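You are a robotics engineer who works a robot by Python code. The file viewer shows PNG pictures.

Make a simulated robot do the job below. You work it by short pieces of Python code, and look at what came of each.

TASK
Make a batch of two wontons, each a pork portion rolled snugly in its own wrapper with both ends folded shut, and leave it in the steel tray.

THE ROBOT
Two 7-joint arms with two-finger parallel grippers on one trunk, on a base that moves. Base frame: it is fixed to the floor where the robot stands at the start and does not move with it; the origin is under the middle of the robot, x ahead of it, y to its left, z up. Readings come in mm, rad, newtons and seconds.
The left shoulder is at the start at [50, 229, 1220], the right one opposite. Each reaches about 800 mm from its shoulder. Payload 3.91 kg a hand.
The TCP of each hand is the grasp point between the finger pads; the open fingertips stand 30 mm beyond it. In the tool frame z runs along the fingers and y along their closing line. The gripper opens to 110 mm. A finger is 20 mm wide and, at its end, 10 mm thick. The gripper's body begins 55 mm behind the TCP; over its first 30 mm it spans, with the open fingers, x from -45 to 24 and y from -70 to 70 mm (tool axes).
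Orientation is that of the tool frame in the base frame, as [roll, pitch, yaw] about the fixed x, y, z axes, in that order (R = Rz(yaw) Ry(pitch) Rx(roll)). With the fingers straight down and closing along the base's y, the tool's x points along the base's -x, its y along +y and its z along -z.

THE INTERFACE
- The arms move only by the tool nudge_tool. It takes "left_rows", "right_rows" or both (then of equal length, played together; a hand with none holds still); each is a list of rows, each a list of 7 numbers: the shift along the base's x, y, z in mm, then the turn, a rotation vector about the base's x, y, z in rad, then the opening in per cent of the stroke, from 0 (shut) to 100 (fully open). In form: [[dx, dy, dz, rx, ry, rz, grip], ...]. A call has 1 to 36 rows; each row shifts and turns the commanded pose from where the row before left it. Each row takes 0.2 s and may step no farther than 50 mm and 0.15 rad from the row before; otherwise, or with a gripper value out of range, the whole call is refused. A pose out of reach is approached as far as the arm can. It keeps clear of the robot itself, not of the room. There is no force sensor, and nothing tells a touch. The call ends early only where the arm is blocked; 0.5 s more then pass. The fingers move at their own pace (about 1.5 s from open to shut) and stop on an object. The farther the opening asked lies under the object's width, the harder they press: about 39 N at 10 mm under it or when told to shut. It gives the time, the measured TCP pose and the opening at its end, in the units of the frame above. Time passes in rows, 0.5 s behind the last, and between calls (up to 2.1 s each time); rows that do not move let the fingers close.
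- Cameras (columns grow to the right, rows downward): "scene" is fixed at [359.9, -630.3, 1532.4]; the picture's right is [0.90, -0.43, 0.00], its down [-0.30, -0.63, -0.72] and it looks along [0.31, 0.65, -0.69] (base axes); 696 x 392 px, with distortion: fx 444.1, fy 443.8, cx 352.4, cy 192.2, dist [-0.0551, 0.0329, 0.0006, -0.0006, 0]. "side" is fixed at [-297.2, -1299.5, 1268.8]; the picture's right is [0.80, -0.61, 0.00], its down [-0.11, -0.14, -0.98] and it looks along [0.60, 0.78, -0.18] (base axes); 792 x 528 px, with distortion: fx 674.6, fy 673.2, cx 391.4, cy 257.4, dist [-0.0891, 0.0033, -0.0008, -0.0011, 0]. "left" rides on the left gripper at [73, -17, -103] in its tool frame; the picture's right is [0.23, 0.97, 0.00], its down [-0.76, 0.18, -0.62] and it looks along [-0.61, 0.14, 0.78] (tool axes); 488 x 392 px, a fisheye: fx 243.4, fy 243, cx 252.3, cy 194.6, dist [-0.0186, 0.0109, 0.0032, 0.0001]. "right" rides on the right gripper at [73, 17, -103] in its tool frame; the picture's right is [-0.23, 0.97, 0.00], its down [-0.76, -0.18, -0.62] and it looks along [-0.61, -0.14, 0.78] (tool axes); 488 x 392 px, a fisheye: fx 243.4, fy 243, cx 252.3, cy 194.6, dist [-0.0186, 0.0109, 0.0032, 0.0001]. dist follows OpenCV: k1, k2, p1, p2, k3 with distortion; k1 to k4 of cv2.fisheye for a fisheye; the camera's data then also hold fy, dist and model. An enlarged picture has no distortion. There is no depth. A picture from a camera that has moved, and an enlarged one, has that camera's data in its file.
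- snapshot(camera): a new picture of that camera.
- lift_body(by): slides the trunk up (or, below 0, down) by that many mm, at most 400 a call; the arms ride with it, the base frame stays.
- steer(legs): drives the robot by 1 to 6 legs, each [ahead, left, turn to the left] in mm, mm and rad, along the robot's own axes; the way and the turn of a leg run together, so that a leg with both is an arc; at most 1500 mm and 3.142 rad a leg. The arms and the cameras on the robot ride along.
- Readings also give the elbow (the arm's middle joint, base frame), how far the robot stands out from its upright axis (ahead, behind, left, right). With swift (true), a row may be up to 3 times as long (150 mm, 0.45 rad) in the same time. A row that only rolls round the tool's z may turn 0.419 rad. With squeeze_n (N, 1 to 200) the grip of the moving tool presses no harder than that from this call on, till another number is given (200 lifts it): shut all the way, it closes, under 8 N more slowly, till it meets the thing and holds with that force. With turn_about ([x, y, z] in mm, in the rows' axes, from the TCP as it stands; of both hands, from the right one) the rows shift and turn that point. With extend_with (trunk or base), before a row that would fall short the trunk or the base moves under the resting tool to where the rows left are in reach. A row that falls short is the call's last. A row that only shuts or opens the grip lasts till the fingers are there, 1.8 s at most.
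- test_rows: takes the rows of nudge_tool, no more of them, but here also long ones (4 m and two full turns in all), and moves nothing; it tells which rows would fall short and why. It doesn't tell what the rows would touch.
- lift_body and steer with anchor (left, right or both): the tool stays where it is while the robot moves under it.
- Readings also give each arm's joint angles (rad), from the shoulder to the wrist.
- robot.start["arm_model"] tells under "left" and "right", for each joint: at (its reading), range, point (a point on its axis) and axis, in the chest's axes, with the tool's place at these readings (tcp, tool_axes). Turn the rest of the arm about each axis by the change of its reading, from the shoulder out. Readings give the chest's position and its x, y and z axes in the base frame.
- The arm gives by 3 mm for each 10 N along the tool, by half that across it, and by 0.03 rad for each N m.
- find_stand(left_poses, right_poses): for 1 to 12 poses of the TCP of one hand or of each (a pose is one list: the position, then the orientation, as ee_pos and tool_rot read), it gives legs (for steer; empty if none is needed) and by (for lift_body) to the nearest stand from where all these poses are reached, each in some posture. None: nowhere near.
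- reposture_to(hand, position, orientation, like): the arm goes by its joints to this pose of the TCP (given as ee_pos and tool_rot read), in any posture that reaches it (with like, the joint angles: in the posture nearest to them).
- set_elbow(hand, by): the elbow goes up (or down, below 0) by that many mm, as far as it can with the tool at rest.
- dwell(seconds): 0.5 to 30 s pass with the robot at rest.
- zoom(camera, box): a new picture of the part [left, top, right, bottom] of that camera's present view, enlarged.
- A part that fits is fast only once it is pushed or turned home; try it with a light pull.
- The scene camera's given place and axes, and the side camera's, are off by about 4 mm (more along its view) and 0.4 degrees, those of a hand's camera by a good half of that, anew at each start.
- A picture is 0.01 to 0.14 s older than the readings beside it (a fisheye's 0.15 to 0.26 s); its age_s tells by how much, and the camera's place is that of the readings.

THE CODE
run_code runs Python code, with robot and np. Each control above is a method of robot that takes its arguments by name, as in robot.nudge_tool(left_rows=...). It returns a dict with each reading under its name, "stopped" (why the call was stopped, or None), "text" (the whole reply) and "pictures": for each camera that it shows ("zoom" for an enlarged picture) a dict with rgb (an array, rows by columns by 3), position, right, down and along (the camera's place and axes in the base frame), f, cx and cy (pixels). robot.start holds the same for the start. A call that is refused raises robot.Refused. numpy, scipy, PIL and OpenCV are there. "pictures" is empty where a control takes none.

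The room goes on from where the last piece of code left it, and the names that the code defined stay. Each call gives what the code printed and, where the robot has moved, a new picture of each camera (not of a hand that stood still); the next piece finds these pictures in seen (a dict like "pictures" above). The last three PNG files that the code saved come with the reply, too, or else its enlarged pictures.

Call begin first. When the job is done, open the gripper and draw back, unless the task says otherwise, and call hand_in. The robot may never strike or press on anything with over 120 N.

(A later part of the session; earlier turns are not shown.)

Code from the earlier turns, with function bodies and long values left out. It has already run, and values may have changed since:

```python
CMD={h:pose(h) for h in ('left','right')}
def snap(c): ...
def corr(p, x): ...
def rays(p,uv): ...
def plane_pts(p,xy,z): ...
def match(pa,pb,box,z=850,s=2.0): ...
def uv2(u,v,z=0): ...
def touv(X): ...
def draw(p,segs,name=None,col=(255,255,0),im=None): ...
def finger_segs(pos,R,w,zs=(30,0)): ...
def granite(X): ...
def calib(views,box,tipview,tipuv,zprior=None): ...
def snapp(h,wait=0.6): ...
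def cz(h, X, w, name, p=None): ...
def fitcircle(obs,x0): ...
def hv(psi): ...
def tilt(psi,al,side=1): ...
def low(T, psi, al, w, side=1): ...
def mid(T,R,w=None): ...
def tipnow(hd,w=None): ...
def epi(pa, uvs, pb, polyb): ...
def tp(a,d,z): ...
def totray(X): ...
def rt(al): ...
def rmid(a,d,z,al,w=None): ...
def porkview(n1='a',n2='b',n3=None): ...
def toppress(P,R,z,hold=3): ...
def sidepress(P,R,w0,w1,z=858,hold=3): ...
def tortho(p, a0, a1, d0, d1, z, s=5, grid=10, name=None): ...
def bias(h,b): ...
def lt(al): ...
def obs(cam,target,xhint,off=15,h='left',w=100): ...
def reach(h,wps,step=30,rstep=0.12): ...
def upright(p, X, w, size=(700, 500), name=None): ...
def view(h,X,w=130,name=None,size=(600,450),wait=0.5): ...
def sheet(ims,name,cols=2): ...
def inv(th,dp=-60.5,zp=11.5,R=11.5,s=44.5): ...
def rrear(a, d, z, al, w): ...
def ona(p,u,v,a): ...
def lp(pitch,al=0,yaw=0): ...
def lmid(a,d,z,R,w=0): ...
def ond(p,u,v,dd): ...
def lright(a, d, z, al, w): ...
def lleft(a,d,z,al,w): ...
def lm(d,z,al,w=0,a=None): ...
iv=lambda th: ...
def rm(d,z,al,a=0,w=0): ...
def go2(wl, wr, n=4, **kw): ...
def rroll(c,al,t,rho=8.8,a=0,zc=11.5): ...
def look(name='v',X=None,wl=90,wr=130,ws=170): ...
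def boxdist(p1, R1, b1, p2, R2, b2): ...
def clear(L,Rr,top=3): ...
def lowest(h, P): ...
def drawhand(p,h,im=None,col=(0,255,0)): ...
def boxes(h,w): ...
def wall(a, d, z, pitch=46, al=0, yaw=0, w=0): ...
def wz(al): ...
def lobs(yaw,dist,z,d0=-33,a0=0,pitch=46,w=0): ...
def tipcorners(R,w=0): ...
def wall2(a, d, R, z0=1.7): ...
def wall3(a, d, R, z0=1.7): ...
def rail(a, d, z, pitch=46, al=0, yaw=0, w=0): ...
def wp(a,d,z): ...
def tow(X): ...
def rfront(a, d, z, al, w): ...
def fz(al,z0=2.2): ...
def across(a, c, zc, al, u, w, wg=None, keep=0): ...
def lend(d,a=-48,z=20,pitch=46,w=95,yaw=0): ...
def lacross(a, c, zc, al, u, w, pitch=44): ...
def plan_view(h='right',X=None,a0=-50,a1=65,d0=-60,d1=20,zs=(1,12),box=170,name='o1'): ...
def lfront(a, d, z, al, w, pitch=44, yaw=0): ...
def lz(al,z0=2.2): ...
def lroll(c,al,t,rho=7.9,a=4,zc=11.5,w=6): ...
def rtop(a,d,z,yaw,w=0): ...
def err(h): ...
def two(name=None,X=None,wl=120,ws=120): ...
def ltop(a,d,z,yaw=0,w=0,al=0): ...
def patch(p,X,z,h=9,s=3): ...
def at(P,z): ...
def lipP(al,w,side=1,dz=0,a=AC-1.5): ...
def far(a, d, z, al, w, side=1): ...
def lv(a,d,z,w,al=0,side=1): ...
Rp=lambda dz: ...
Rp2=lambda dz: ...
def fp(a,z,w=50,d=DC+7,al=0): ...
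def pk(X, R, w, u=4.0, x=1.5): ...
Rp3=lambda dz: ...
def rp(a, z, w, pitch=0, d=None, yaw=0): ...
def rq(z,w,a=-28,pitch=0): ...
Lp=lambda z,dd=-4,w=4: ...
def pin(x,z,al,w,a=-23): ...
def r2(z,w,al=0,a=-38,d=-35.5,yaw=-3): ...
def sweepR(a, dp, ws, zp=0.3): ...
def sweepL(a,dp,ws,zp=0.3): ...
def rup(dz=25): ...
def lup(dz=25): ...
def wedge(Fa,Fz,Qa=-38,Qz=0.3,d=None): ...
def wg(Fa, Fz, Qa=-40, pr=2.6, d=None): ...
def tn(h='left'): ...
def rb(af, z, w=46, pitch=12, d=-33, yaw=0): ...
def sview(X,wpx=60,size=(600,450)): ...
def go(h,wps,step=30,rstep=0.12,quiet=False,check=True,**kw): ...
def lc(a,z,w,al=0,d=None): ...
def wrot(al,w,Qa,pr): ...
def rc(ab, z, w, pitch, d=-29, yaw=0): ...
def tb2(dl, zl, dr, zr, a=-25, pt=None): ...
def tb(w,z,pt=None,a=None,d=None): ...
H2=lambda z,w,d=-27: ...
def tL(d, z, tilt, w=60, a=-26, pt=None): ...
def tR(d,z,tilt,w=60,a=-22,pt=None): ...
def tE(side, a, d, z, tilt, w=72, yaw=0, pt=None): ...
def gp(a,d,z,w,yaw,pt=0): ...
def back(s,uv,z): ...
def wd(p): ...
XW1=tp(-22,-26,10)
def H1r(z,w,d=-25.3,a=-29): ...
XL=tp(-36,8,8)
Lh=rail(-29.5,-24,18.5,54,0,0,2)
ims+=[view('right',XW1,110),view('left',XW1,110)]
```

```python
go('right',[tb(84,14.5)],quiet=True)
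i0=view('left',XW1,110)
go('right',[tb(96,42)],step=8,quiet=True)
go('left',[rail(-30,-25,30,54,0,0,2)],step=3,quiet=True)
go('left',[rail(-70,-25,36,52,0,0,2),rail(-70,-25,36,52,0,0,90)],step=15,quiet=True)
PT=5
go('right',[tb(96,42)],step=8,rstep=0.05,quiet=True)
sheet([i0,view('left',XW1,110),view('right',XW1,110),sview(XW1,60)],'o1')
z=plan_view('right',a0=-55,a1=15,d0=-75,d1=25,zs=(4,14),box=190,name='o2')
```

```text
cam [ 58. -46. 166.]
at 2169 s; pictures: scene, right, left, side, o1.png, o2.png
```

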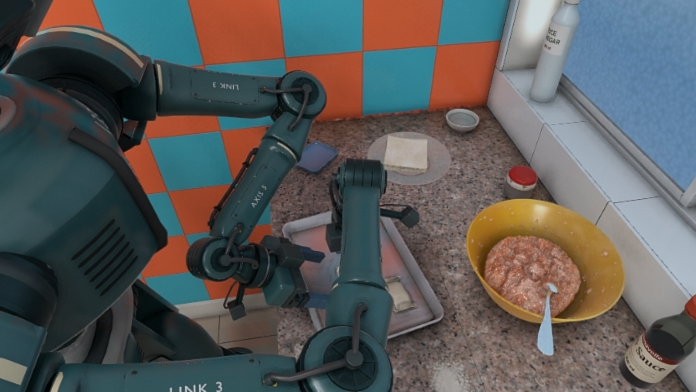

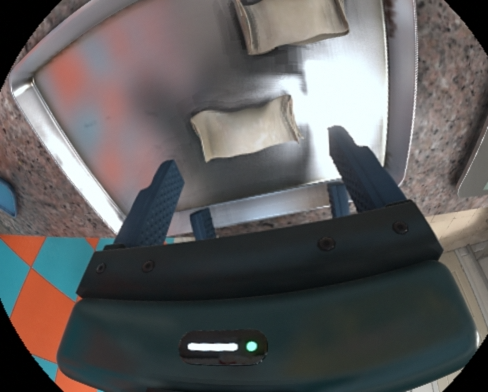

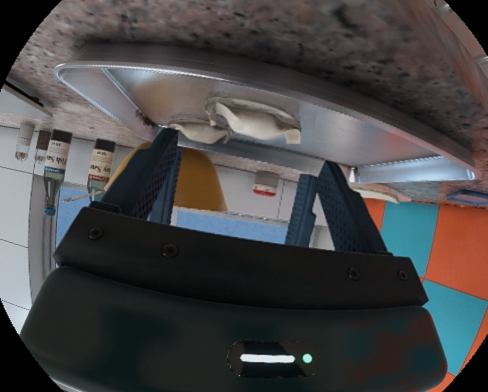

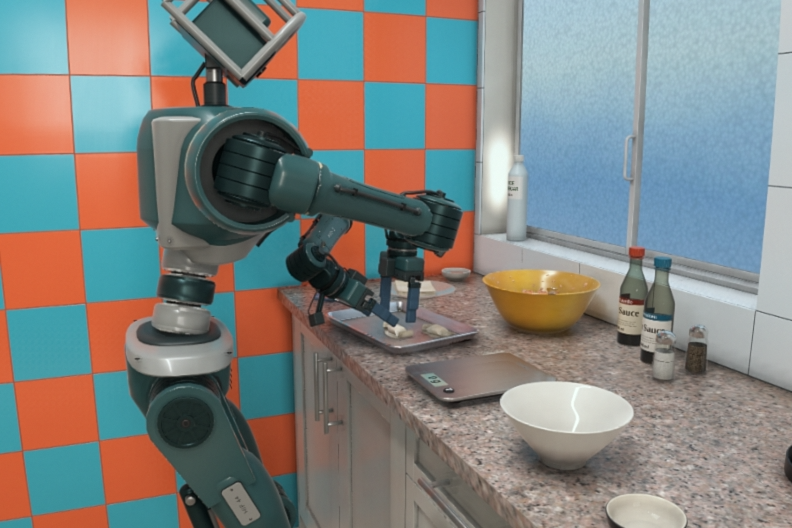

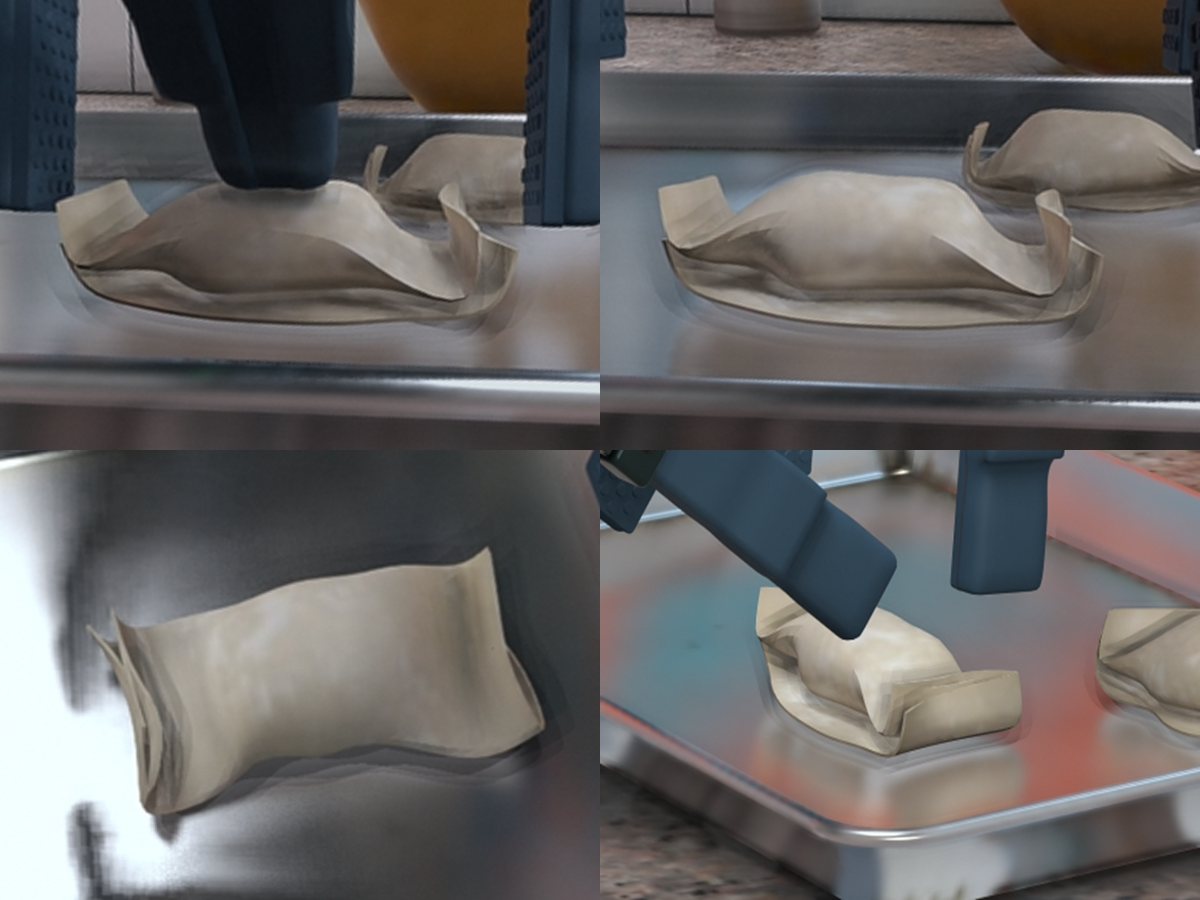

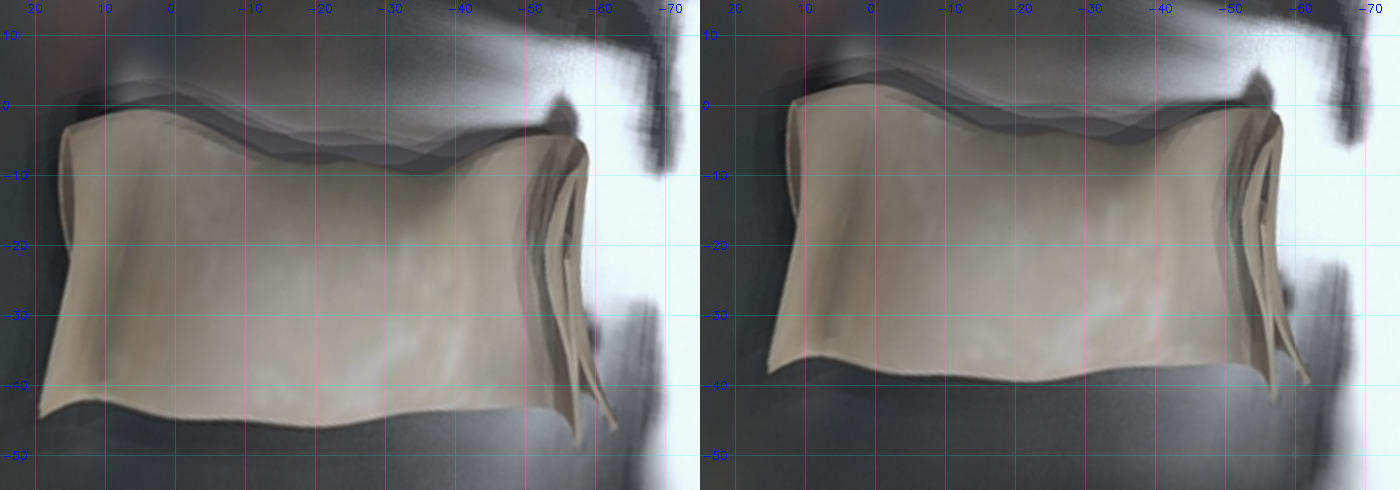

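```python
PT=10
La=rail(-30.5,-35.8,8,54,0,0,52)
for P in [(-20,24,5,0),(-20,3,6,0)]: print(clear(La,tE(1,*P,88),2))
go('right',[tE(1,-20,26,42,0,96)],step=10,rstep=0.05,quiet=True)
go('left',[rail(-70,-35.8,36,54,0,0,52)],step=15,quiet=True)
print(clear(rail(-30.5,-35.8,28,54,0,0,52),tE(1,-20,26,42,0,96),2))
go('left',[rail(-30.5,-35.8,27,54,0,0,52)],step=10,quiet=True); tn('left')
ims=[view('right',XW1,110),view('left',XW1,110)]
go('left',[rail(-30.5,-35.8,14,54,0,0,52)],step=2,quiet=True); tn('left')
ims+=[view('right',XW1,110),view('left',XW1,110)]
sheet(ims,'o1')
```

```text
[(-5.5, 'tipB', 'tipA'), (-1.2, 'tipB', 'fA')]
[(1.4, 'tipA', 'fB'), (1.4, 'tipA', 'tipB')]
[(-0.4, 'tipB', 'tipA'), (8.9, 'fB', 'tipA')]
[[-19.8, -58.9, 34.6], [-19.8, -7.0, 34.2]]
[[-19.9, -59.9, 21.1], [-19.9, -8.2, 20.6]]
at 2176 s; pictures: scene, right, left, side, o1.png
```

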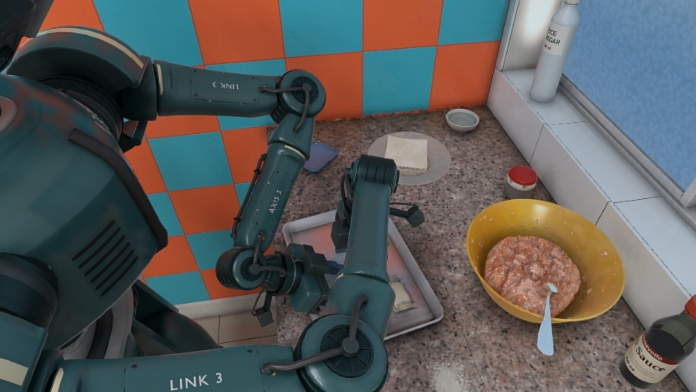

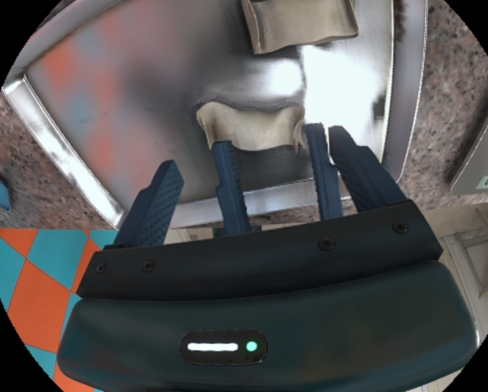

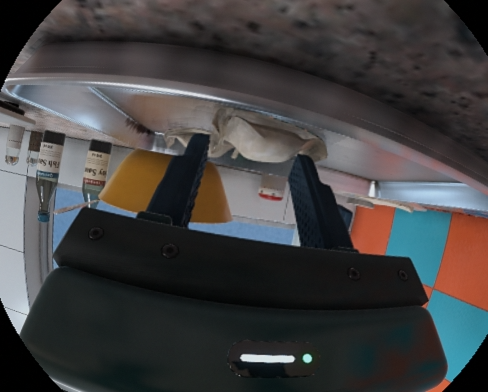

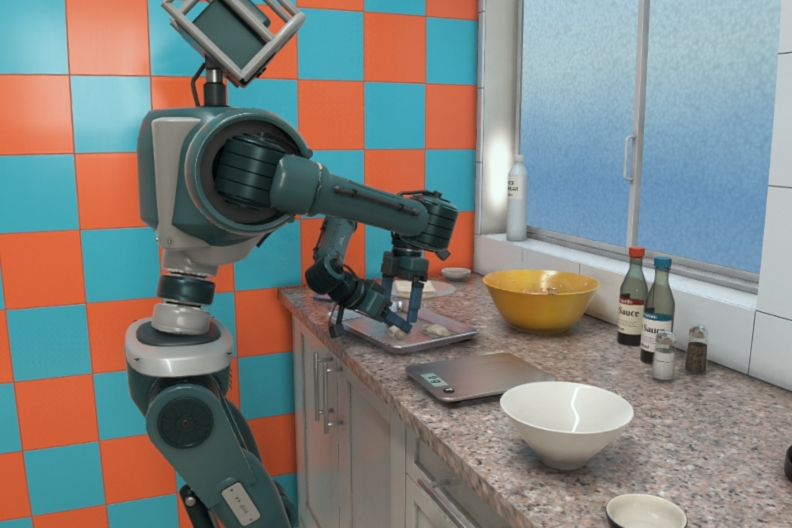

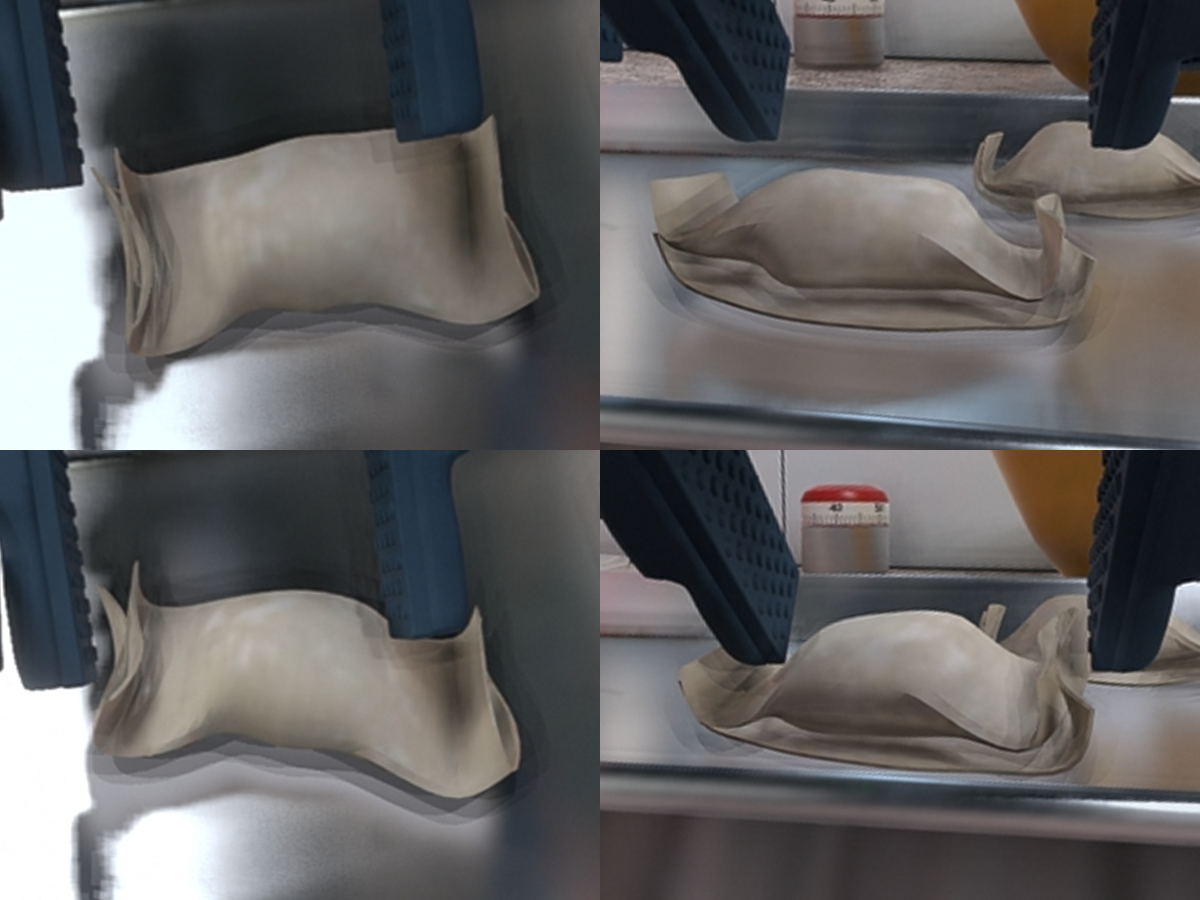

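```python
Q=tE(1,-20,24,42,0,108)
go('right',[(CMD['right'][0],CMD['right'][1],108)],quiet=True)
go('right',[Q],step=4,quiet=True); tn('right')
La=rail(-27.5,-34.8,9,54,0,0,52)
for P in [(-19,24,42,0),(-19,24,5,0),(-19,4,6,0)]: print(clear(La,tE(1,*P,108),2))
go('left',[La],step=1.5,quiet=True); tn('left')
sheet([view('right',XW1,110),view('left',XW1,110),sview(XW1,60)],'o1')
```

```text
[[-22.9, 25.6, 40.0], [-23.9, -82.8, 39.8]]
[(9.6, 'fB', 'tipA'), (14.6, 'tipB', 'tipA')]
[(9.6, 'fB', 'fA'), (13.1, 'fB', 'tipA')]
[(1.4, 'tipA', 'fB'), (1.4, 'tipA', 'tipB')]
[[-17.2, -59.2, 15.2], [-17.3, -7.0, 14.8]]
at 2180 s; pictures: scene, right, left, side, o1.png
```

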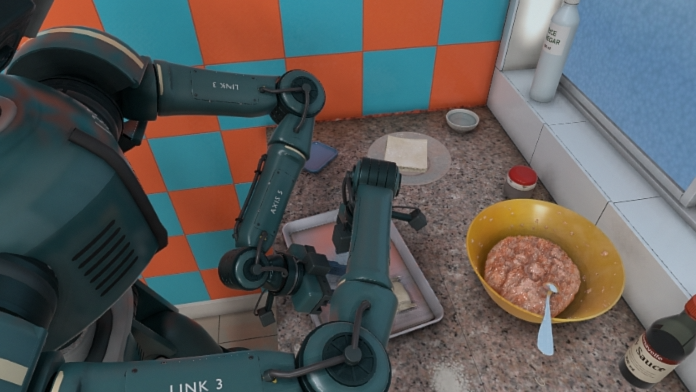

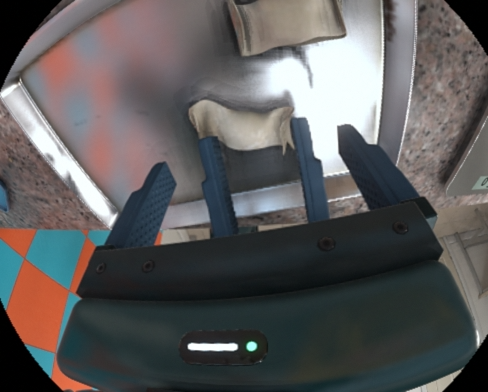

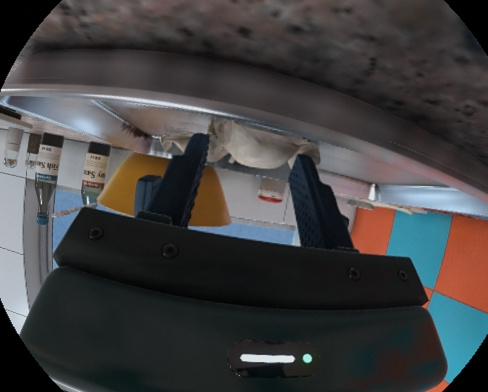

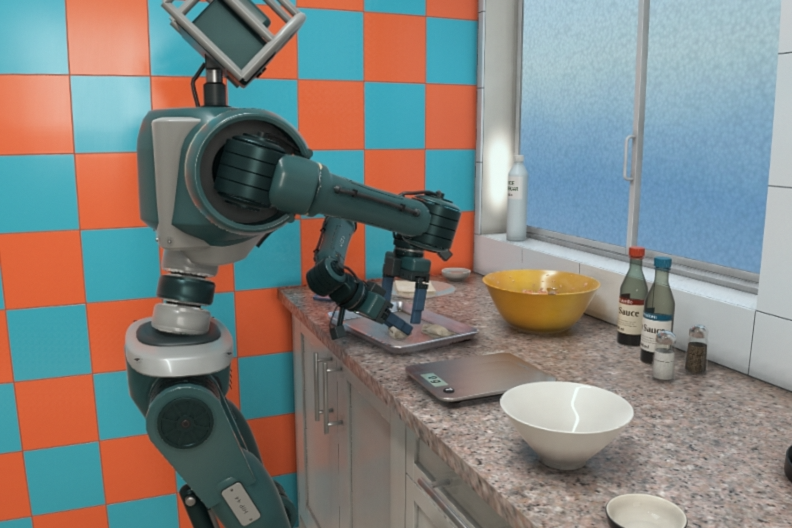

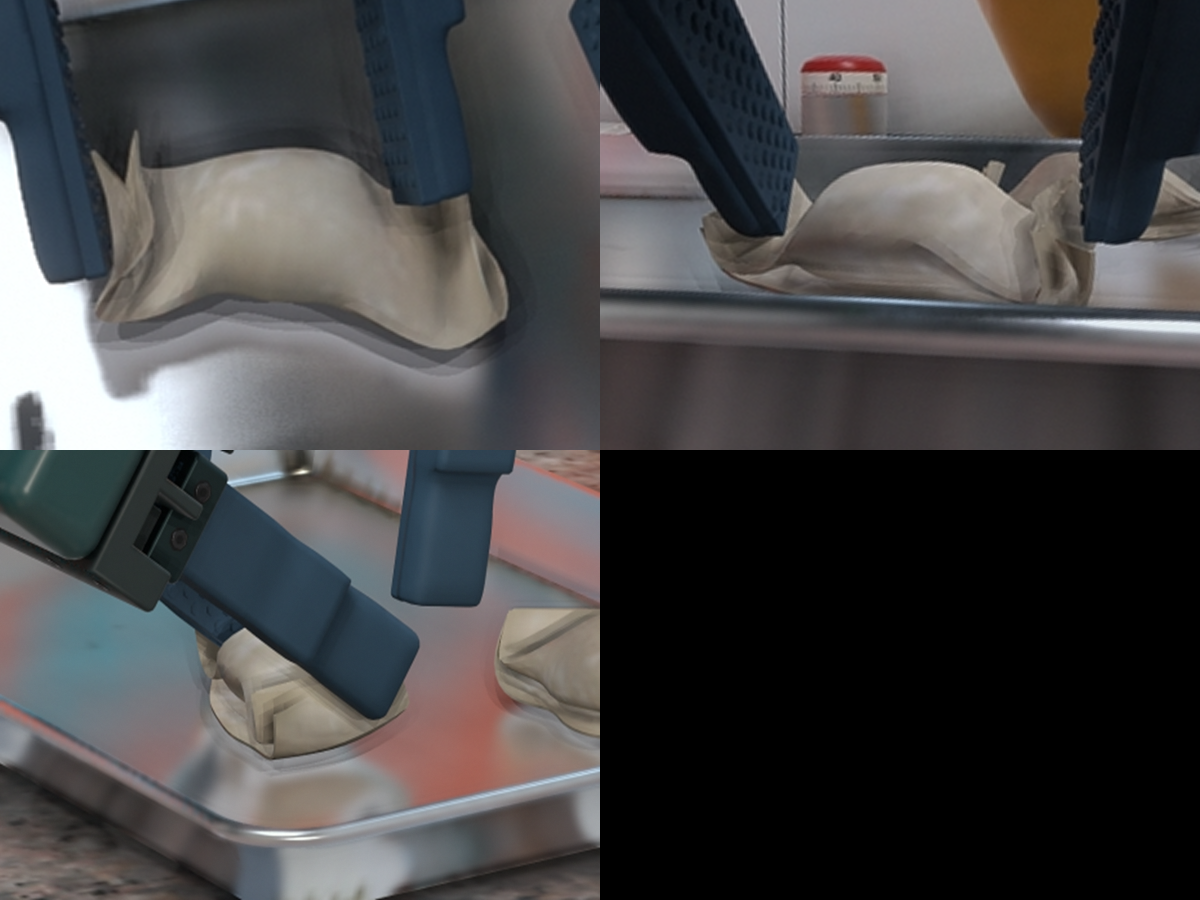

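```python
go('right',[tE(1,-16,23,5.5,0,108)],step=6,quiet=True); tn('right')
ims=[]
XL=tp(-22,4,10)
for P in [(-16,11,5.5,0),(-16,7,6.5,0),(-16,4.5,7.5,0)]:
    go('right',[tE(1,*P,108)],step=1.5,quiet=True); tn('right'); tn('left')
    ims+=[view('right',XL,70),view('left',XL,70)]
sheet(ims,'o1')
```

```text
[[-18.0, 23.6, 3.3], [-19.2, -84.8, 3.1]]
[[-17.5, 12.2, 3.7], [-18.4, -96.2, 3.5]]
[[-17.1, -59.4, 15.4], [-17.1, -7.2, 15.0]]
[[-17.9, 6.8, 4.3], [-18.8, -101.6, 4.1]]
[[-17.2, -59.4, 15.4], [-17.2, -7.2, 15.0]]
[[-17.8, 6.2, 7.0], [-19.0, -102.5, 6.6]]
[[-17.2, -59.7, 18.2], [-17.1, -7.6, 17.7]]
at 2188 s; pictures: scene, right, side, o1.png
```

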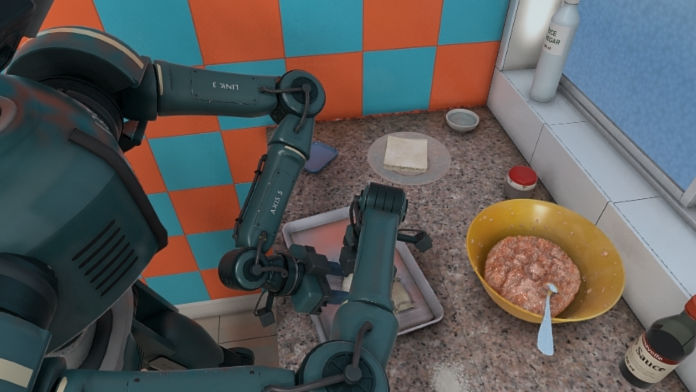

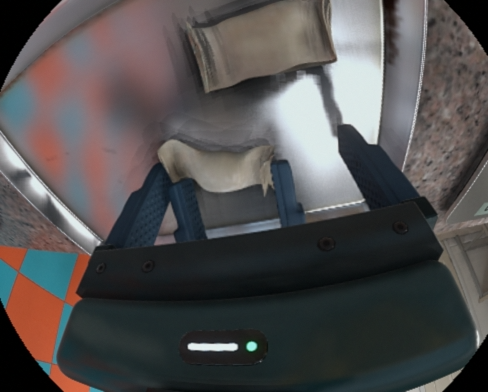

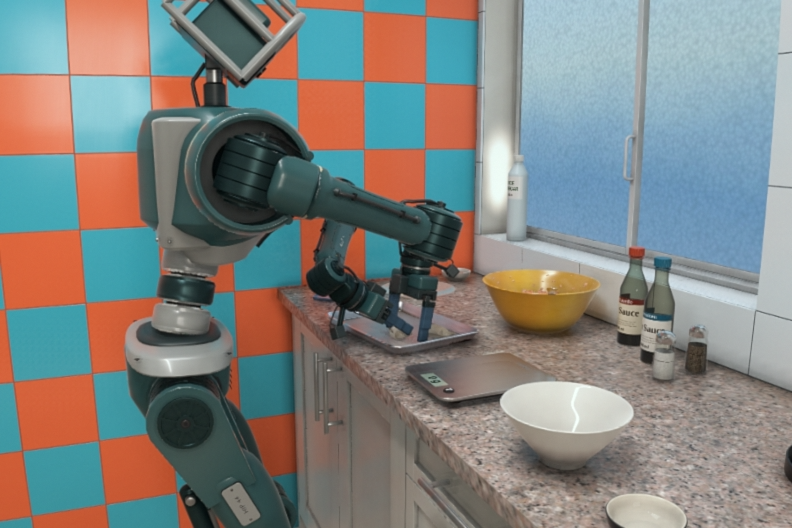

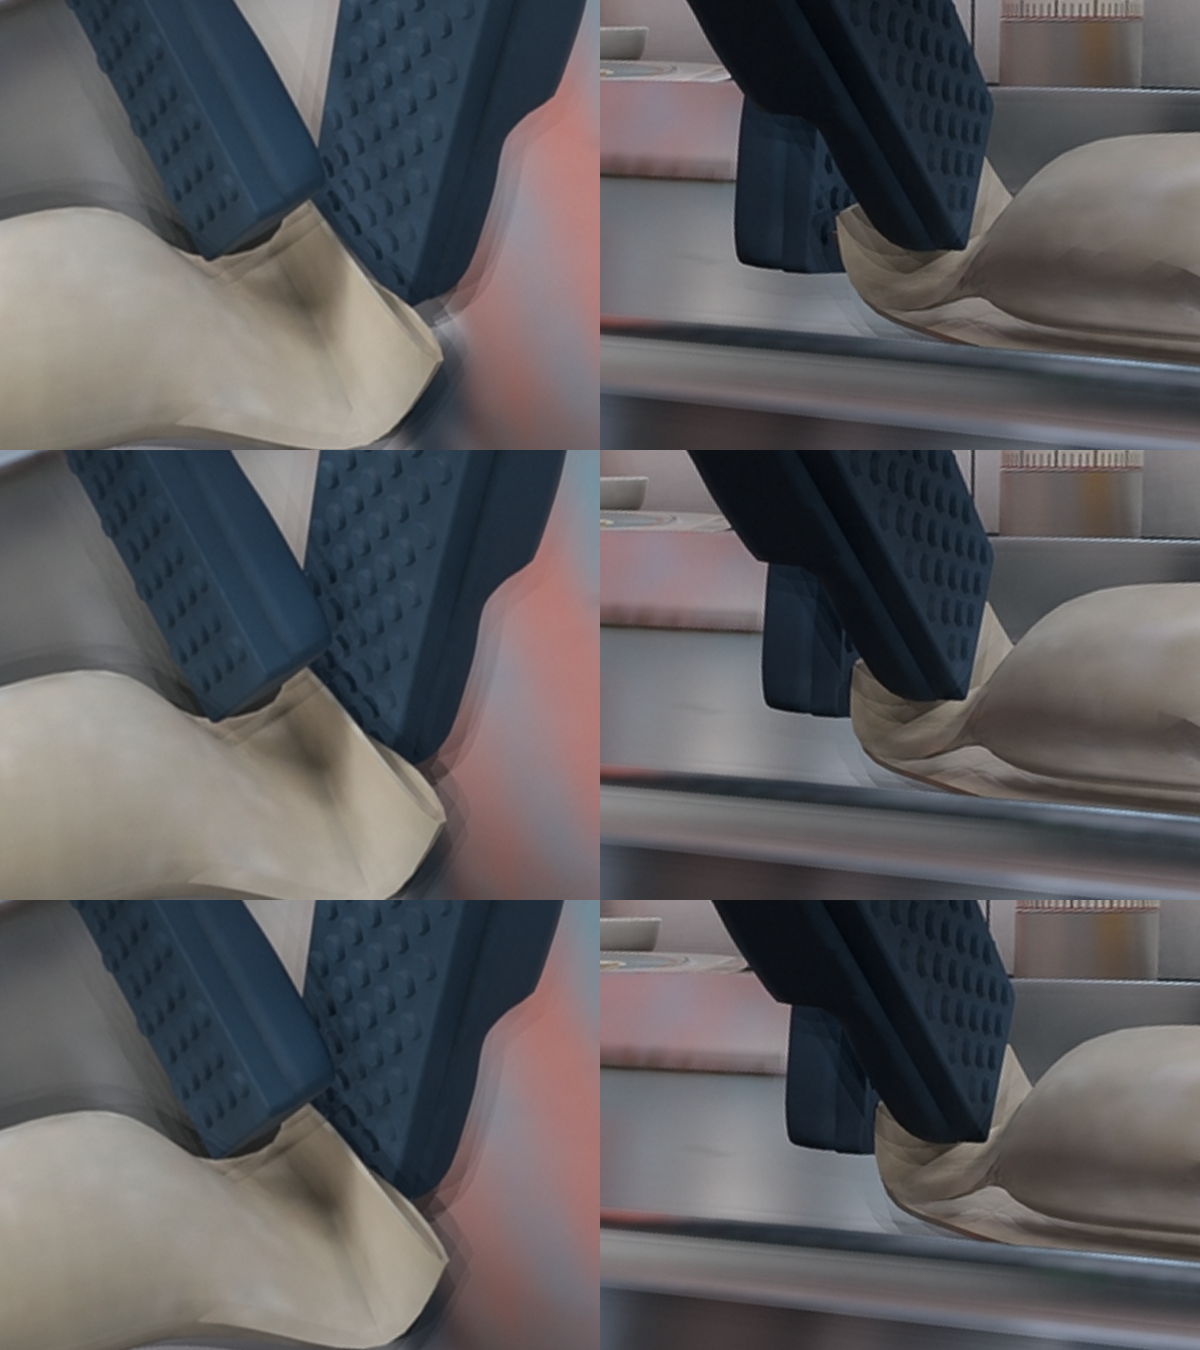

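```python
go('right',[tE(1,-16,20,7.5,0,108),tE(1,-18,24,44,0,108)],step=5,quiet=True)
go('left',[rail(-28,-34.8,29,54,0,0,52)],step=3,quiet=True)
go('left',[rail(-72,-33,36,52,0,0,52)],step=12,quiet=True)
go('left',[rail(-72,-25,36,52,0,0,90)],step=12,quiet=True)
PT=5; A2,D2,YW=-19.5,-24.5,-2
go('right',[tb(100,42)],step=8,rstep=0.05,quiet=True)
sheet([view('left',XW1,110),view('right',XW1,110),sview(XW1,60)],'o1')
z=plan_view('right',a0=-55,a1=15,d0=-75,d1=25,zs=(4,14),box=190,name='o2')
```

```text
cam [ 60. -47. 165.]
at 2197 s; pictures: scene, right, left, side, o1.png, o2.png
```

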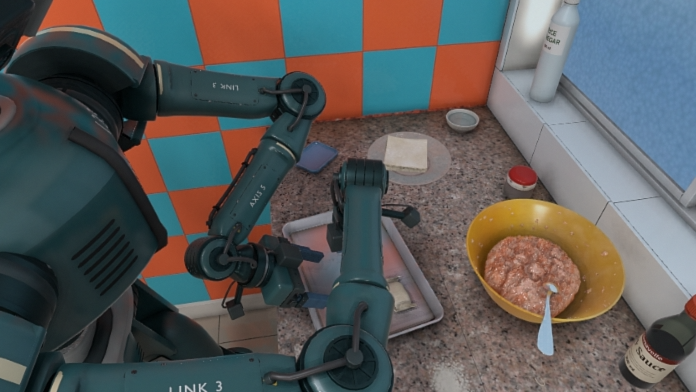

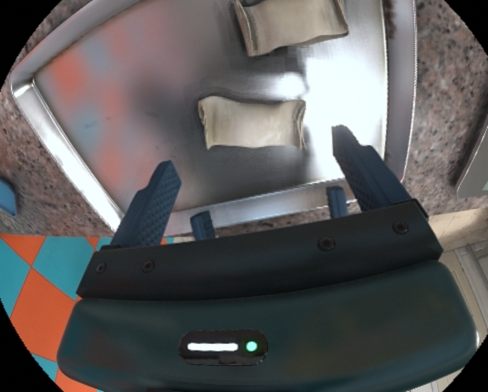

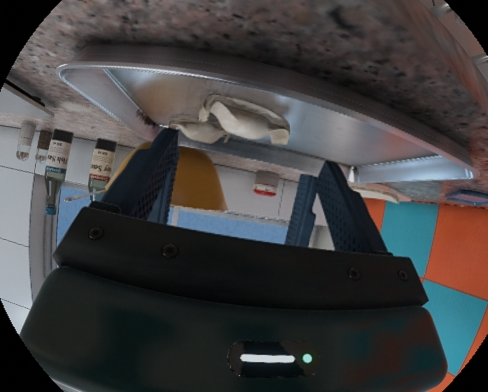

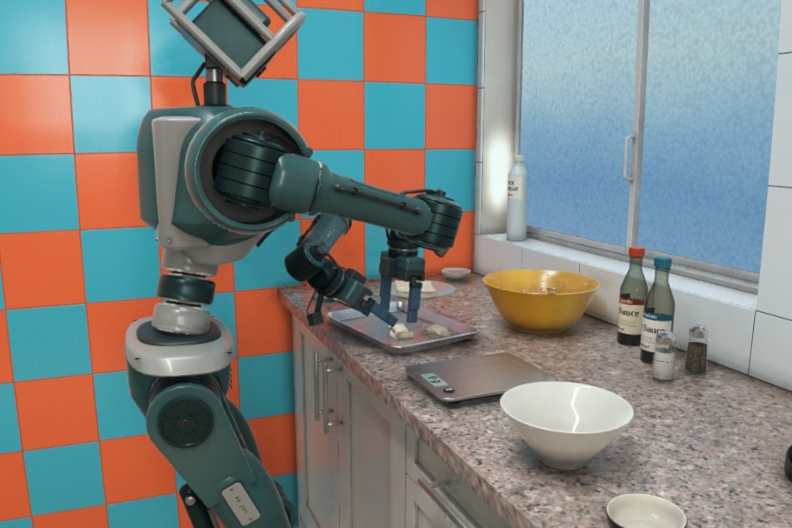

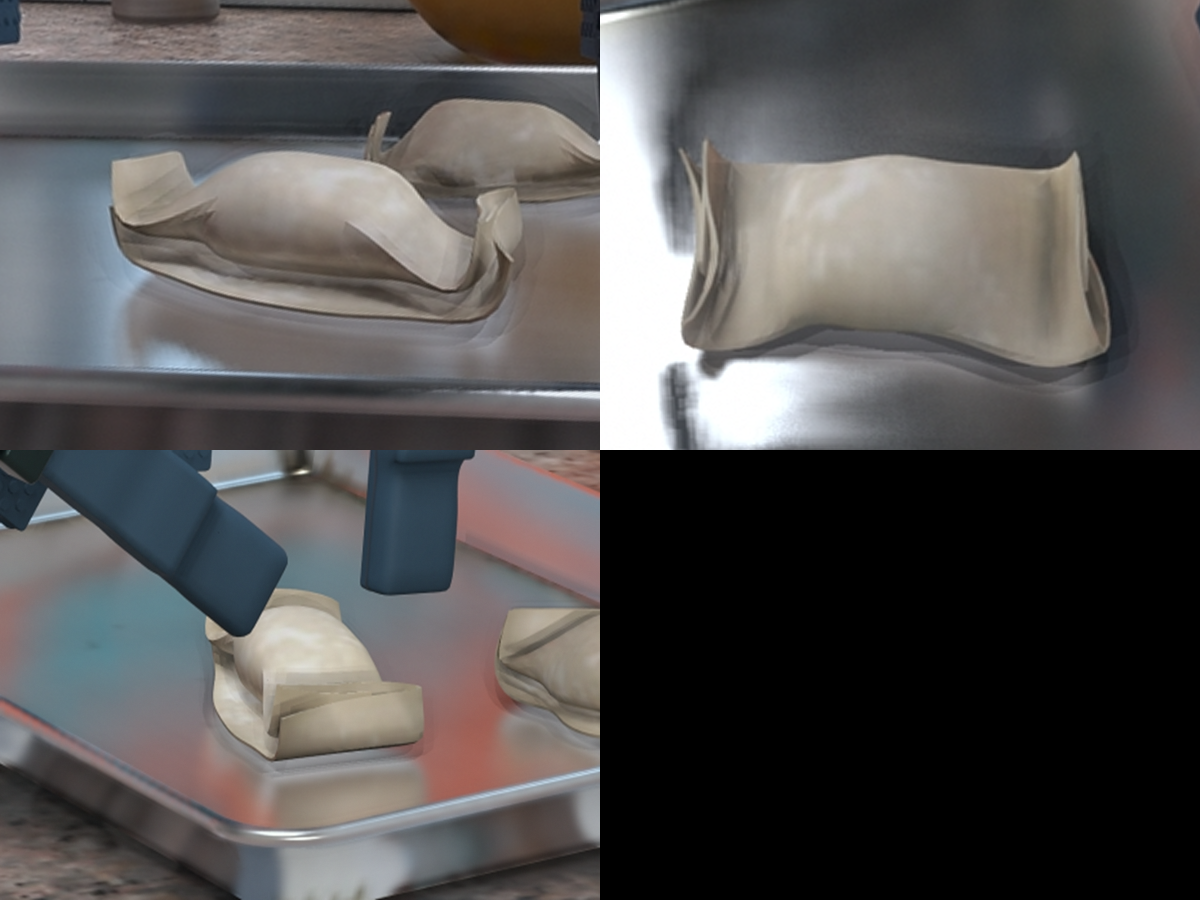

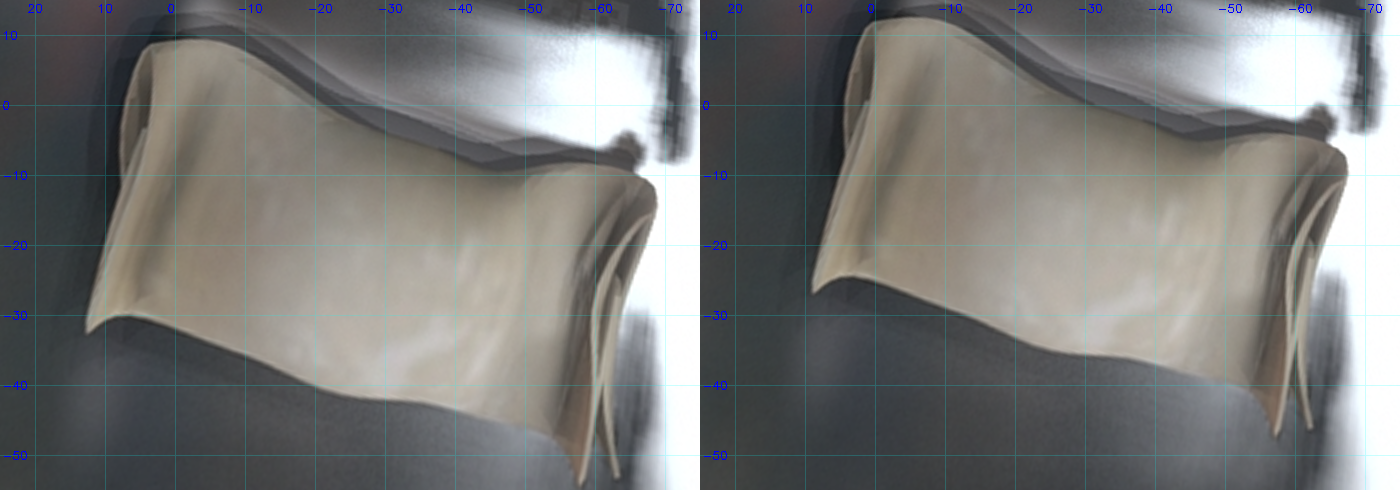

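```python
PT=3
def eL(a,d,z,tilt,yaw=-13,w=72): return tE(1,a+2.5,d-2,z+1.8,tilt,w,yaw)
path=[(-5.5,5,34,24),(-5.5,4,24,24),(-5.5,2,21,24),(-6,-1,18.5,24),(-6.5,-3,15.5,24),(-7,-4.5,12.5,24)]
print(reach('right',[eL(*P) for P in path],8,0.06), clear((CMD['left'][0],CMD['left'][1],90),eL(*path[-1]),2))
go('right',[eL(*P) for P in path[:2]],step=8,rstep=0.06,quiet=True); tn('right')
XL=tp(-8,-2,10); ims=[]
for P in path[2:5]:
    go('right',[eL(*P)],step=2,quiet=True); tn('right')
    ims+=[view('right',XL,70),view('left',XL,70)]
sheet(ims,'o1')
```

```text
(True, 'every row is in reach') [(33.0, 'tipB', 'tipA'), (37.5, 'tipB', 'fA')]
[[-4.4, 3.5, 24.7], [-18.4, -61.4, 54.0]]
[[-4.8, 0.6, 21.6], [-18.7, -64.4, 50.9]]
[[-5.6, -1.0, 19.1], [-19.5, -65.9, 48.4]]
[[-5.7, -3.8, 15.8], [-19.6, -68.8, 45.1]]
at 2205 s; pictures: scene, right, side, o1.png
```

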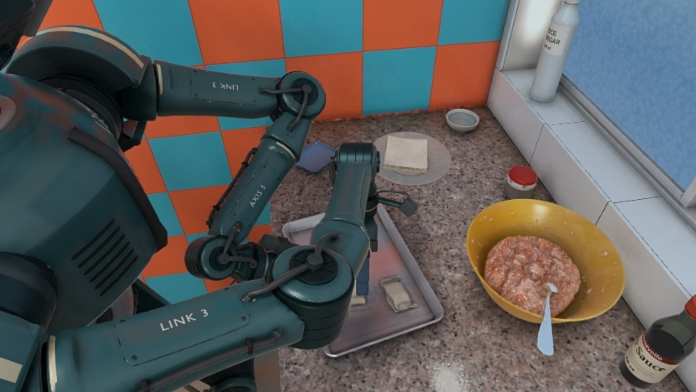

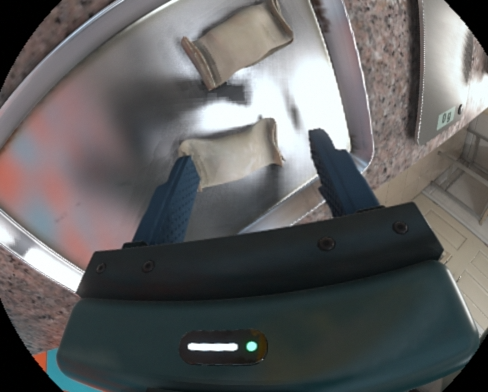

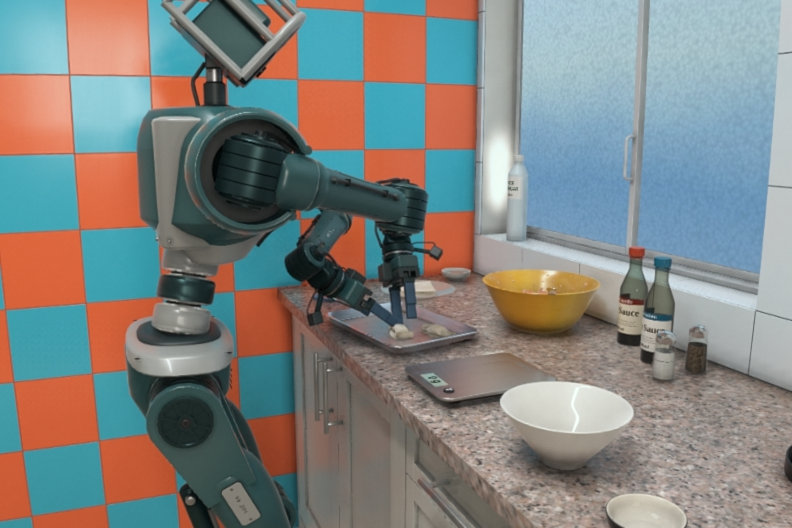

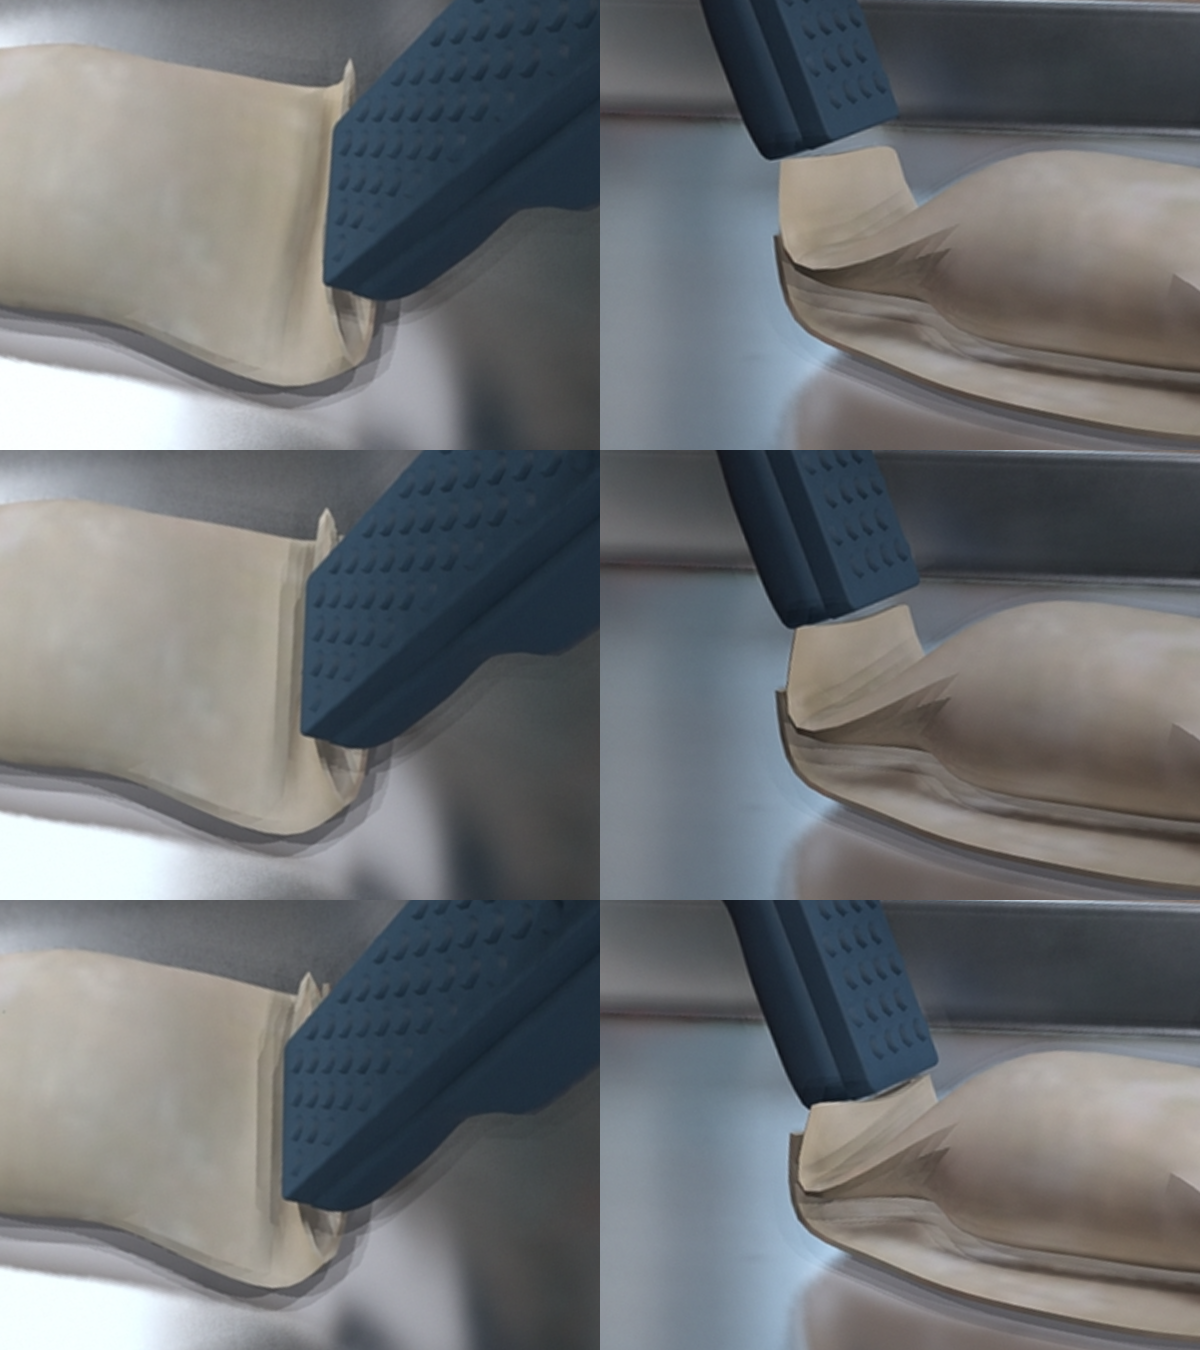

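```python
ims=[]
for P in [(-7.5,-2,12.5,25),(-8,-4.5,10.5,24),(-8,-5,8.5,19)]:
    go('right',[eL(*P)],step=1.5,rstep=0.04,quiet=True); tn('right')
    ims+=[view('right',XL,70),view('left',XL,70)]
sheet(ims,'o1')
```

```text
[[-5.6, -2.6, 12.8], [-19.4, -67.0, 43.2]]
[[-6.7, -3.6, 11.0], [-20.5, -68.6, 40.1]]
[[-5.7, -6.0, 8.3], [-20.6, -73.0, 31.9]]
at 2212 s; pictures: scene, right, side, o1.png
```

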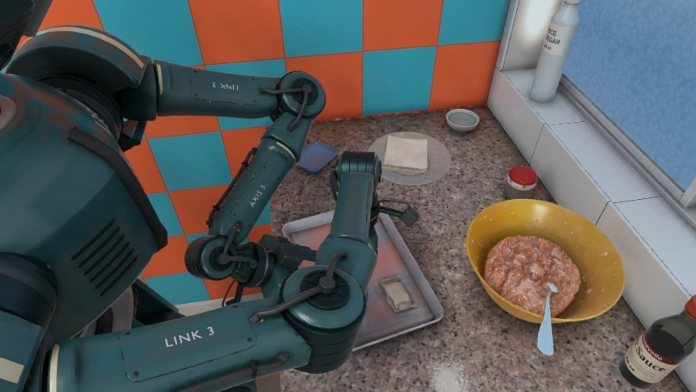

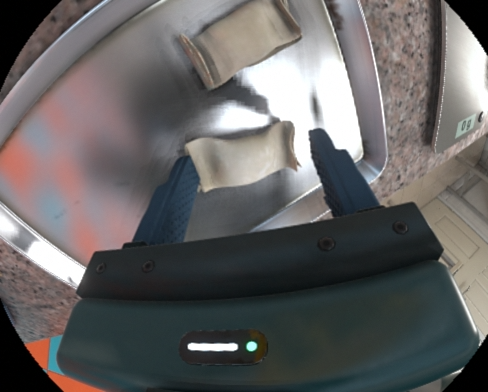

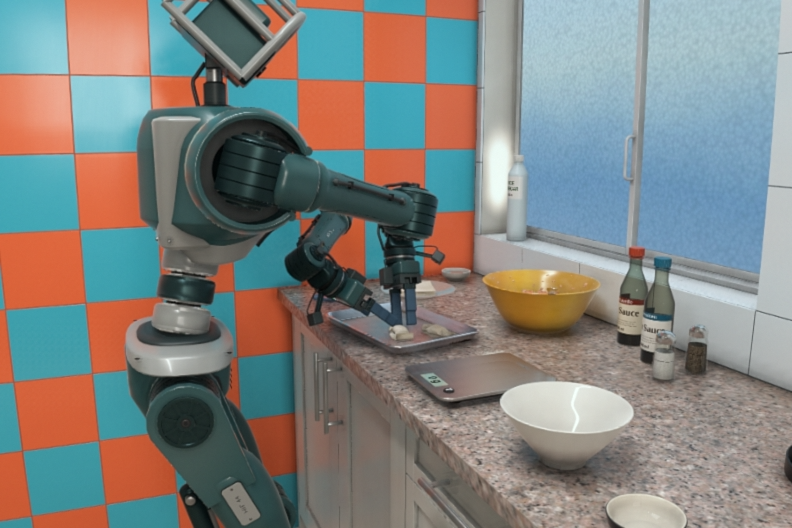

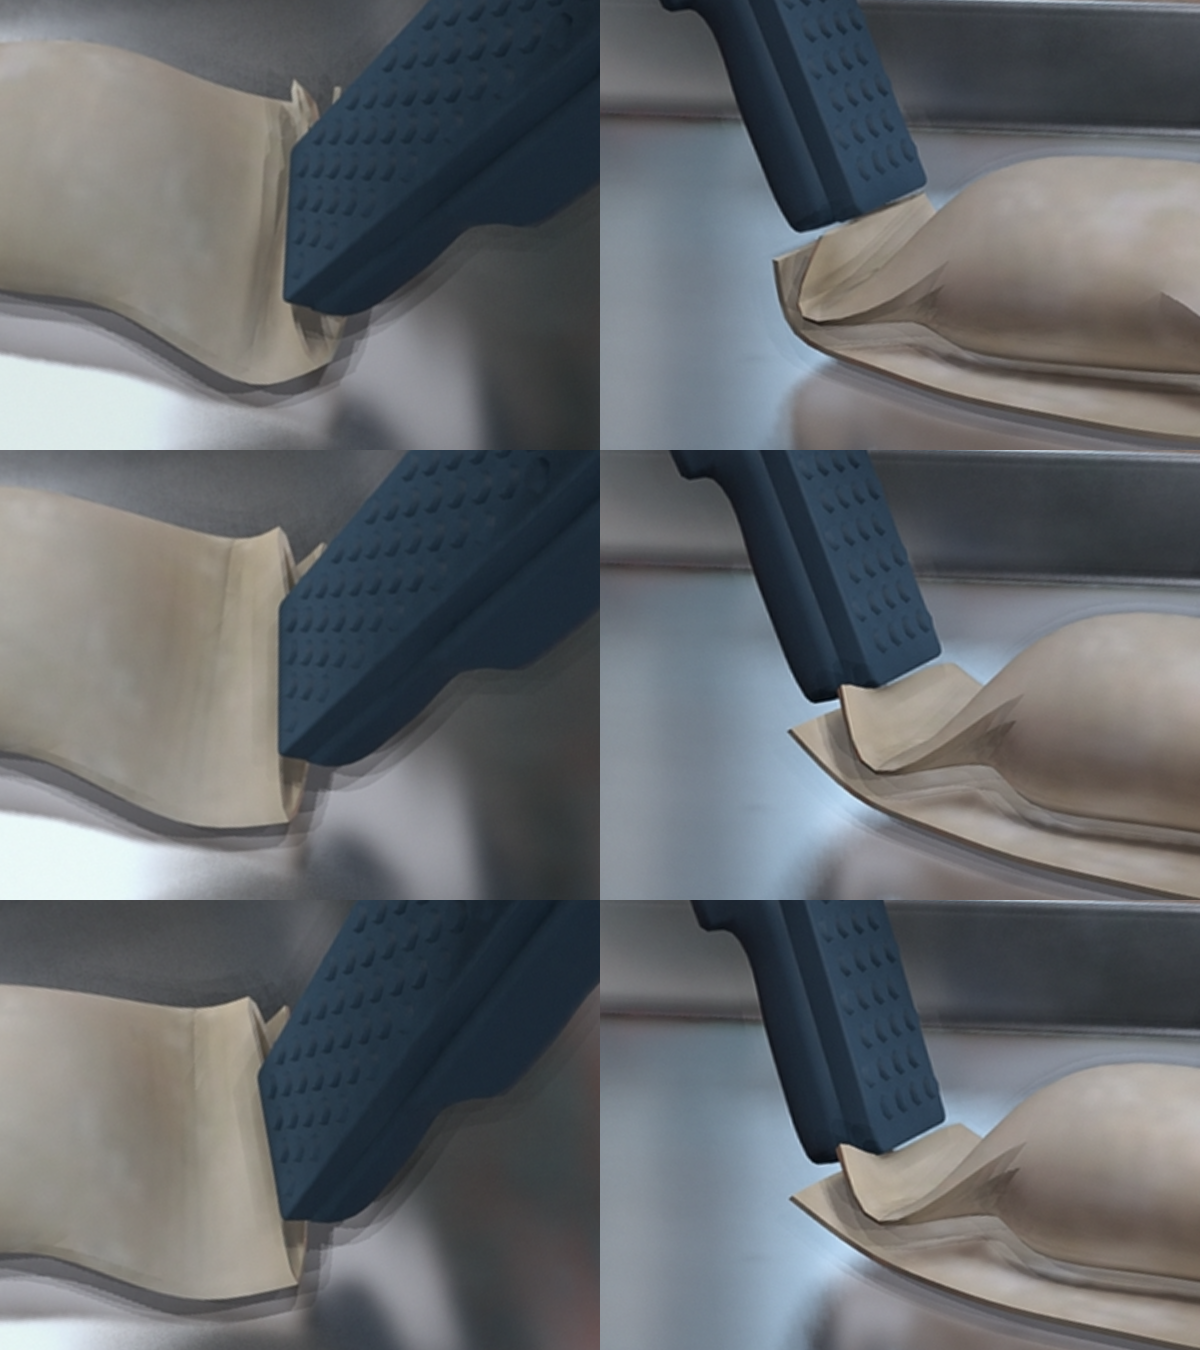

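```python
go('right',[eL(-8,-6,16,22),eL(-8,-6,34,15)],step=4,rstep=0.04,quiet=True)
PT=5
go('right',[tb(100,42,d=-32)],step=8,rstep=0.06,quiet=True)
XW1=tp(-20,-34,10)
sheet([view('left',XW1,110),view('right',XW1,110),sview(XW1,60)],'o1')
z=plan_view('right',a0=-55,a1=15,d0=-85,d1=15,zs=(4,14),box=190,name='o2')
```

```text
cam [ 60. -53. 165.]
at 2217 s; pictures: scene, right, side, o1.png, o2.png
```

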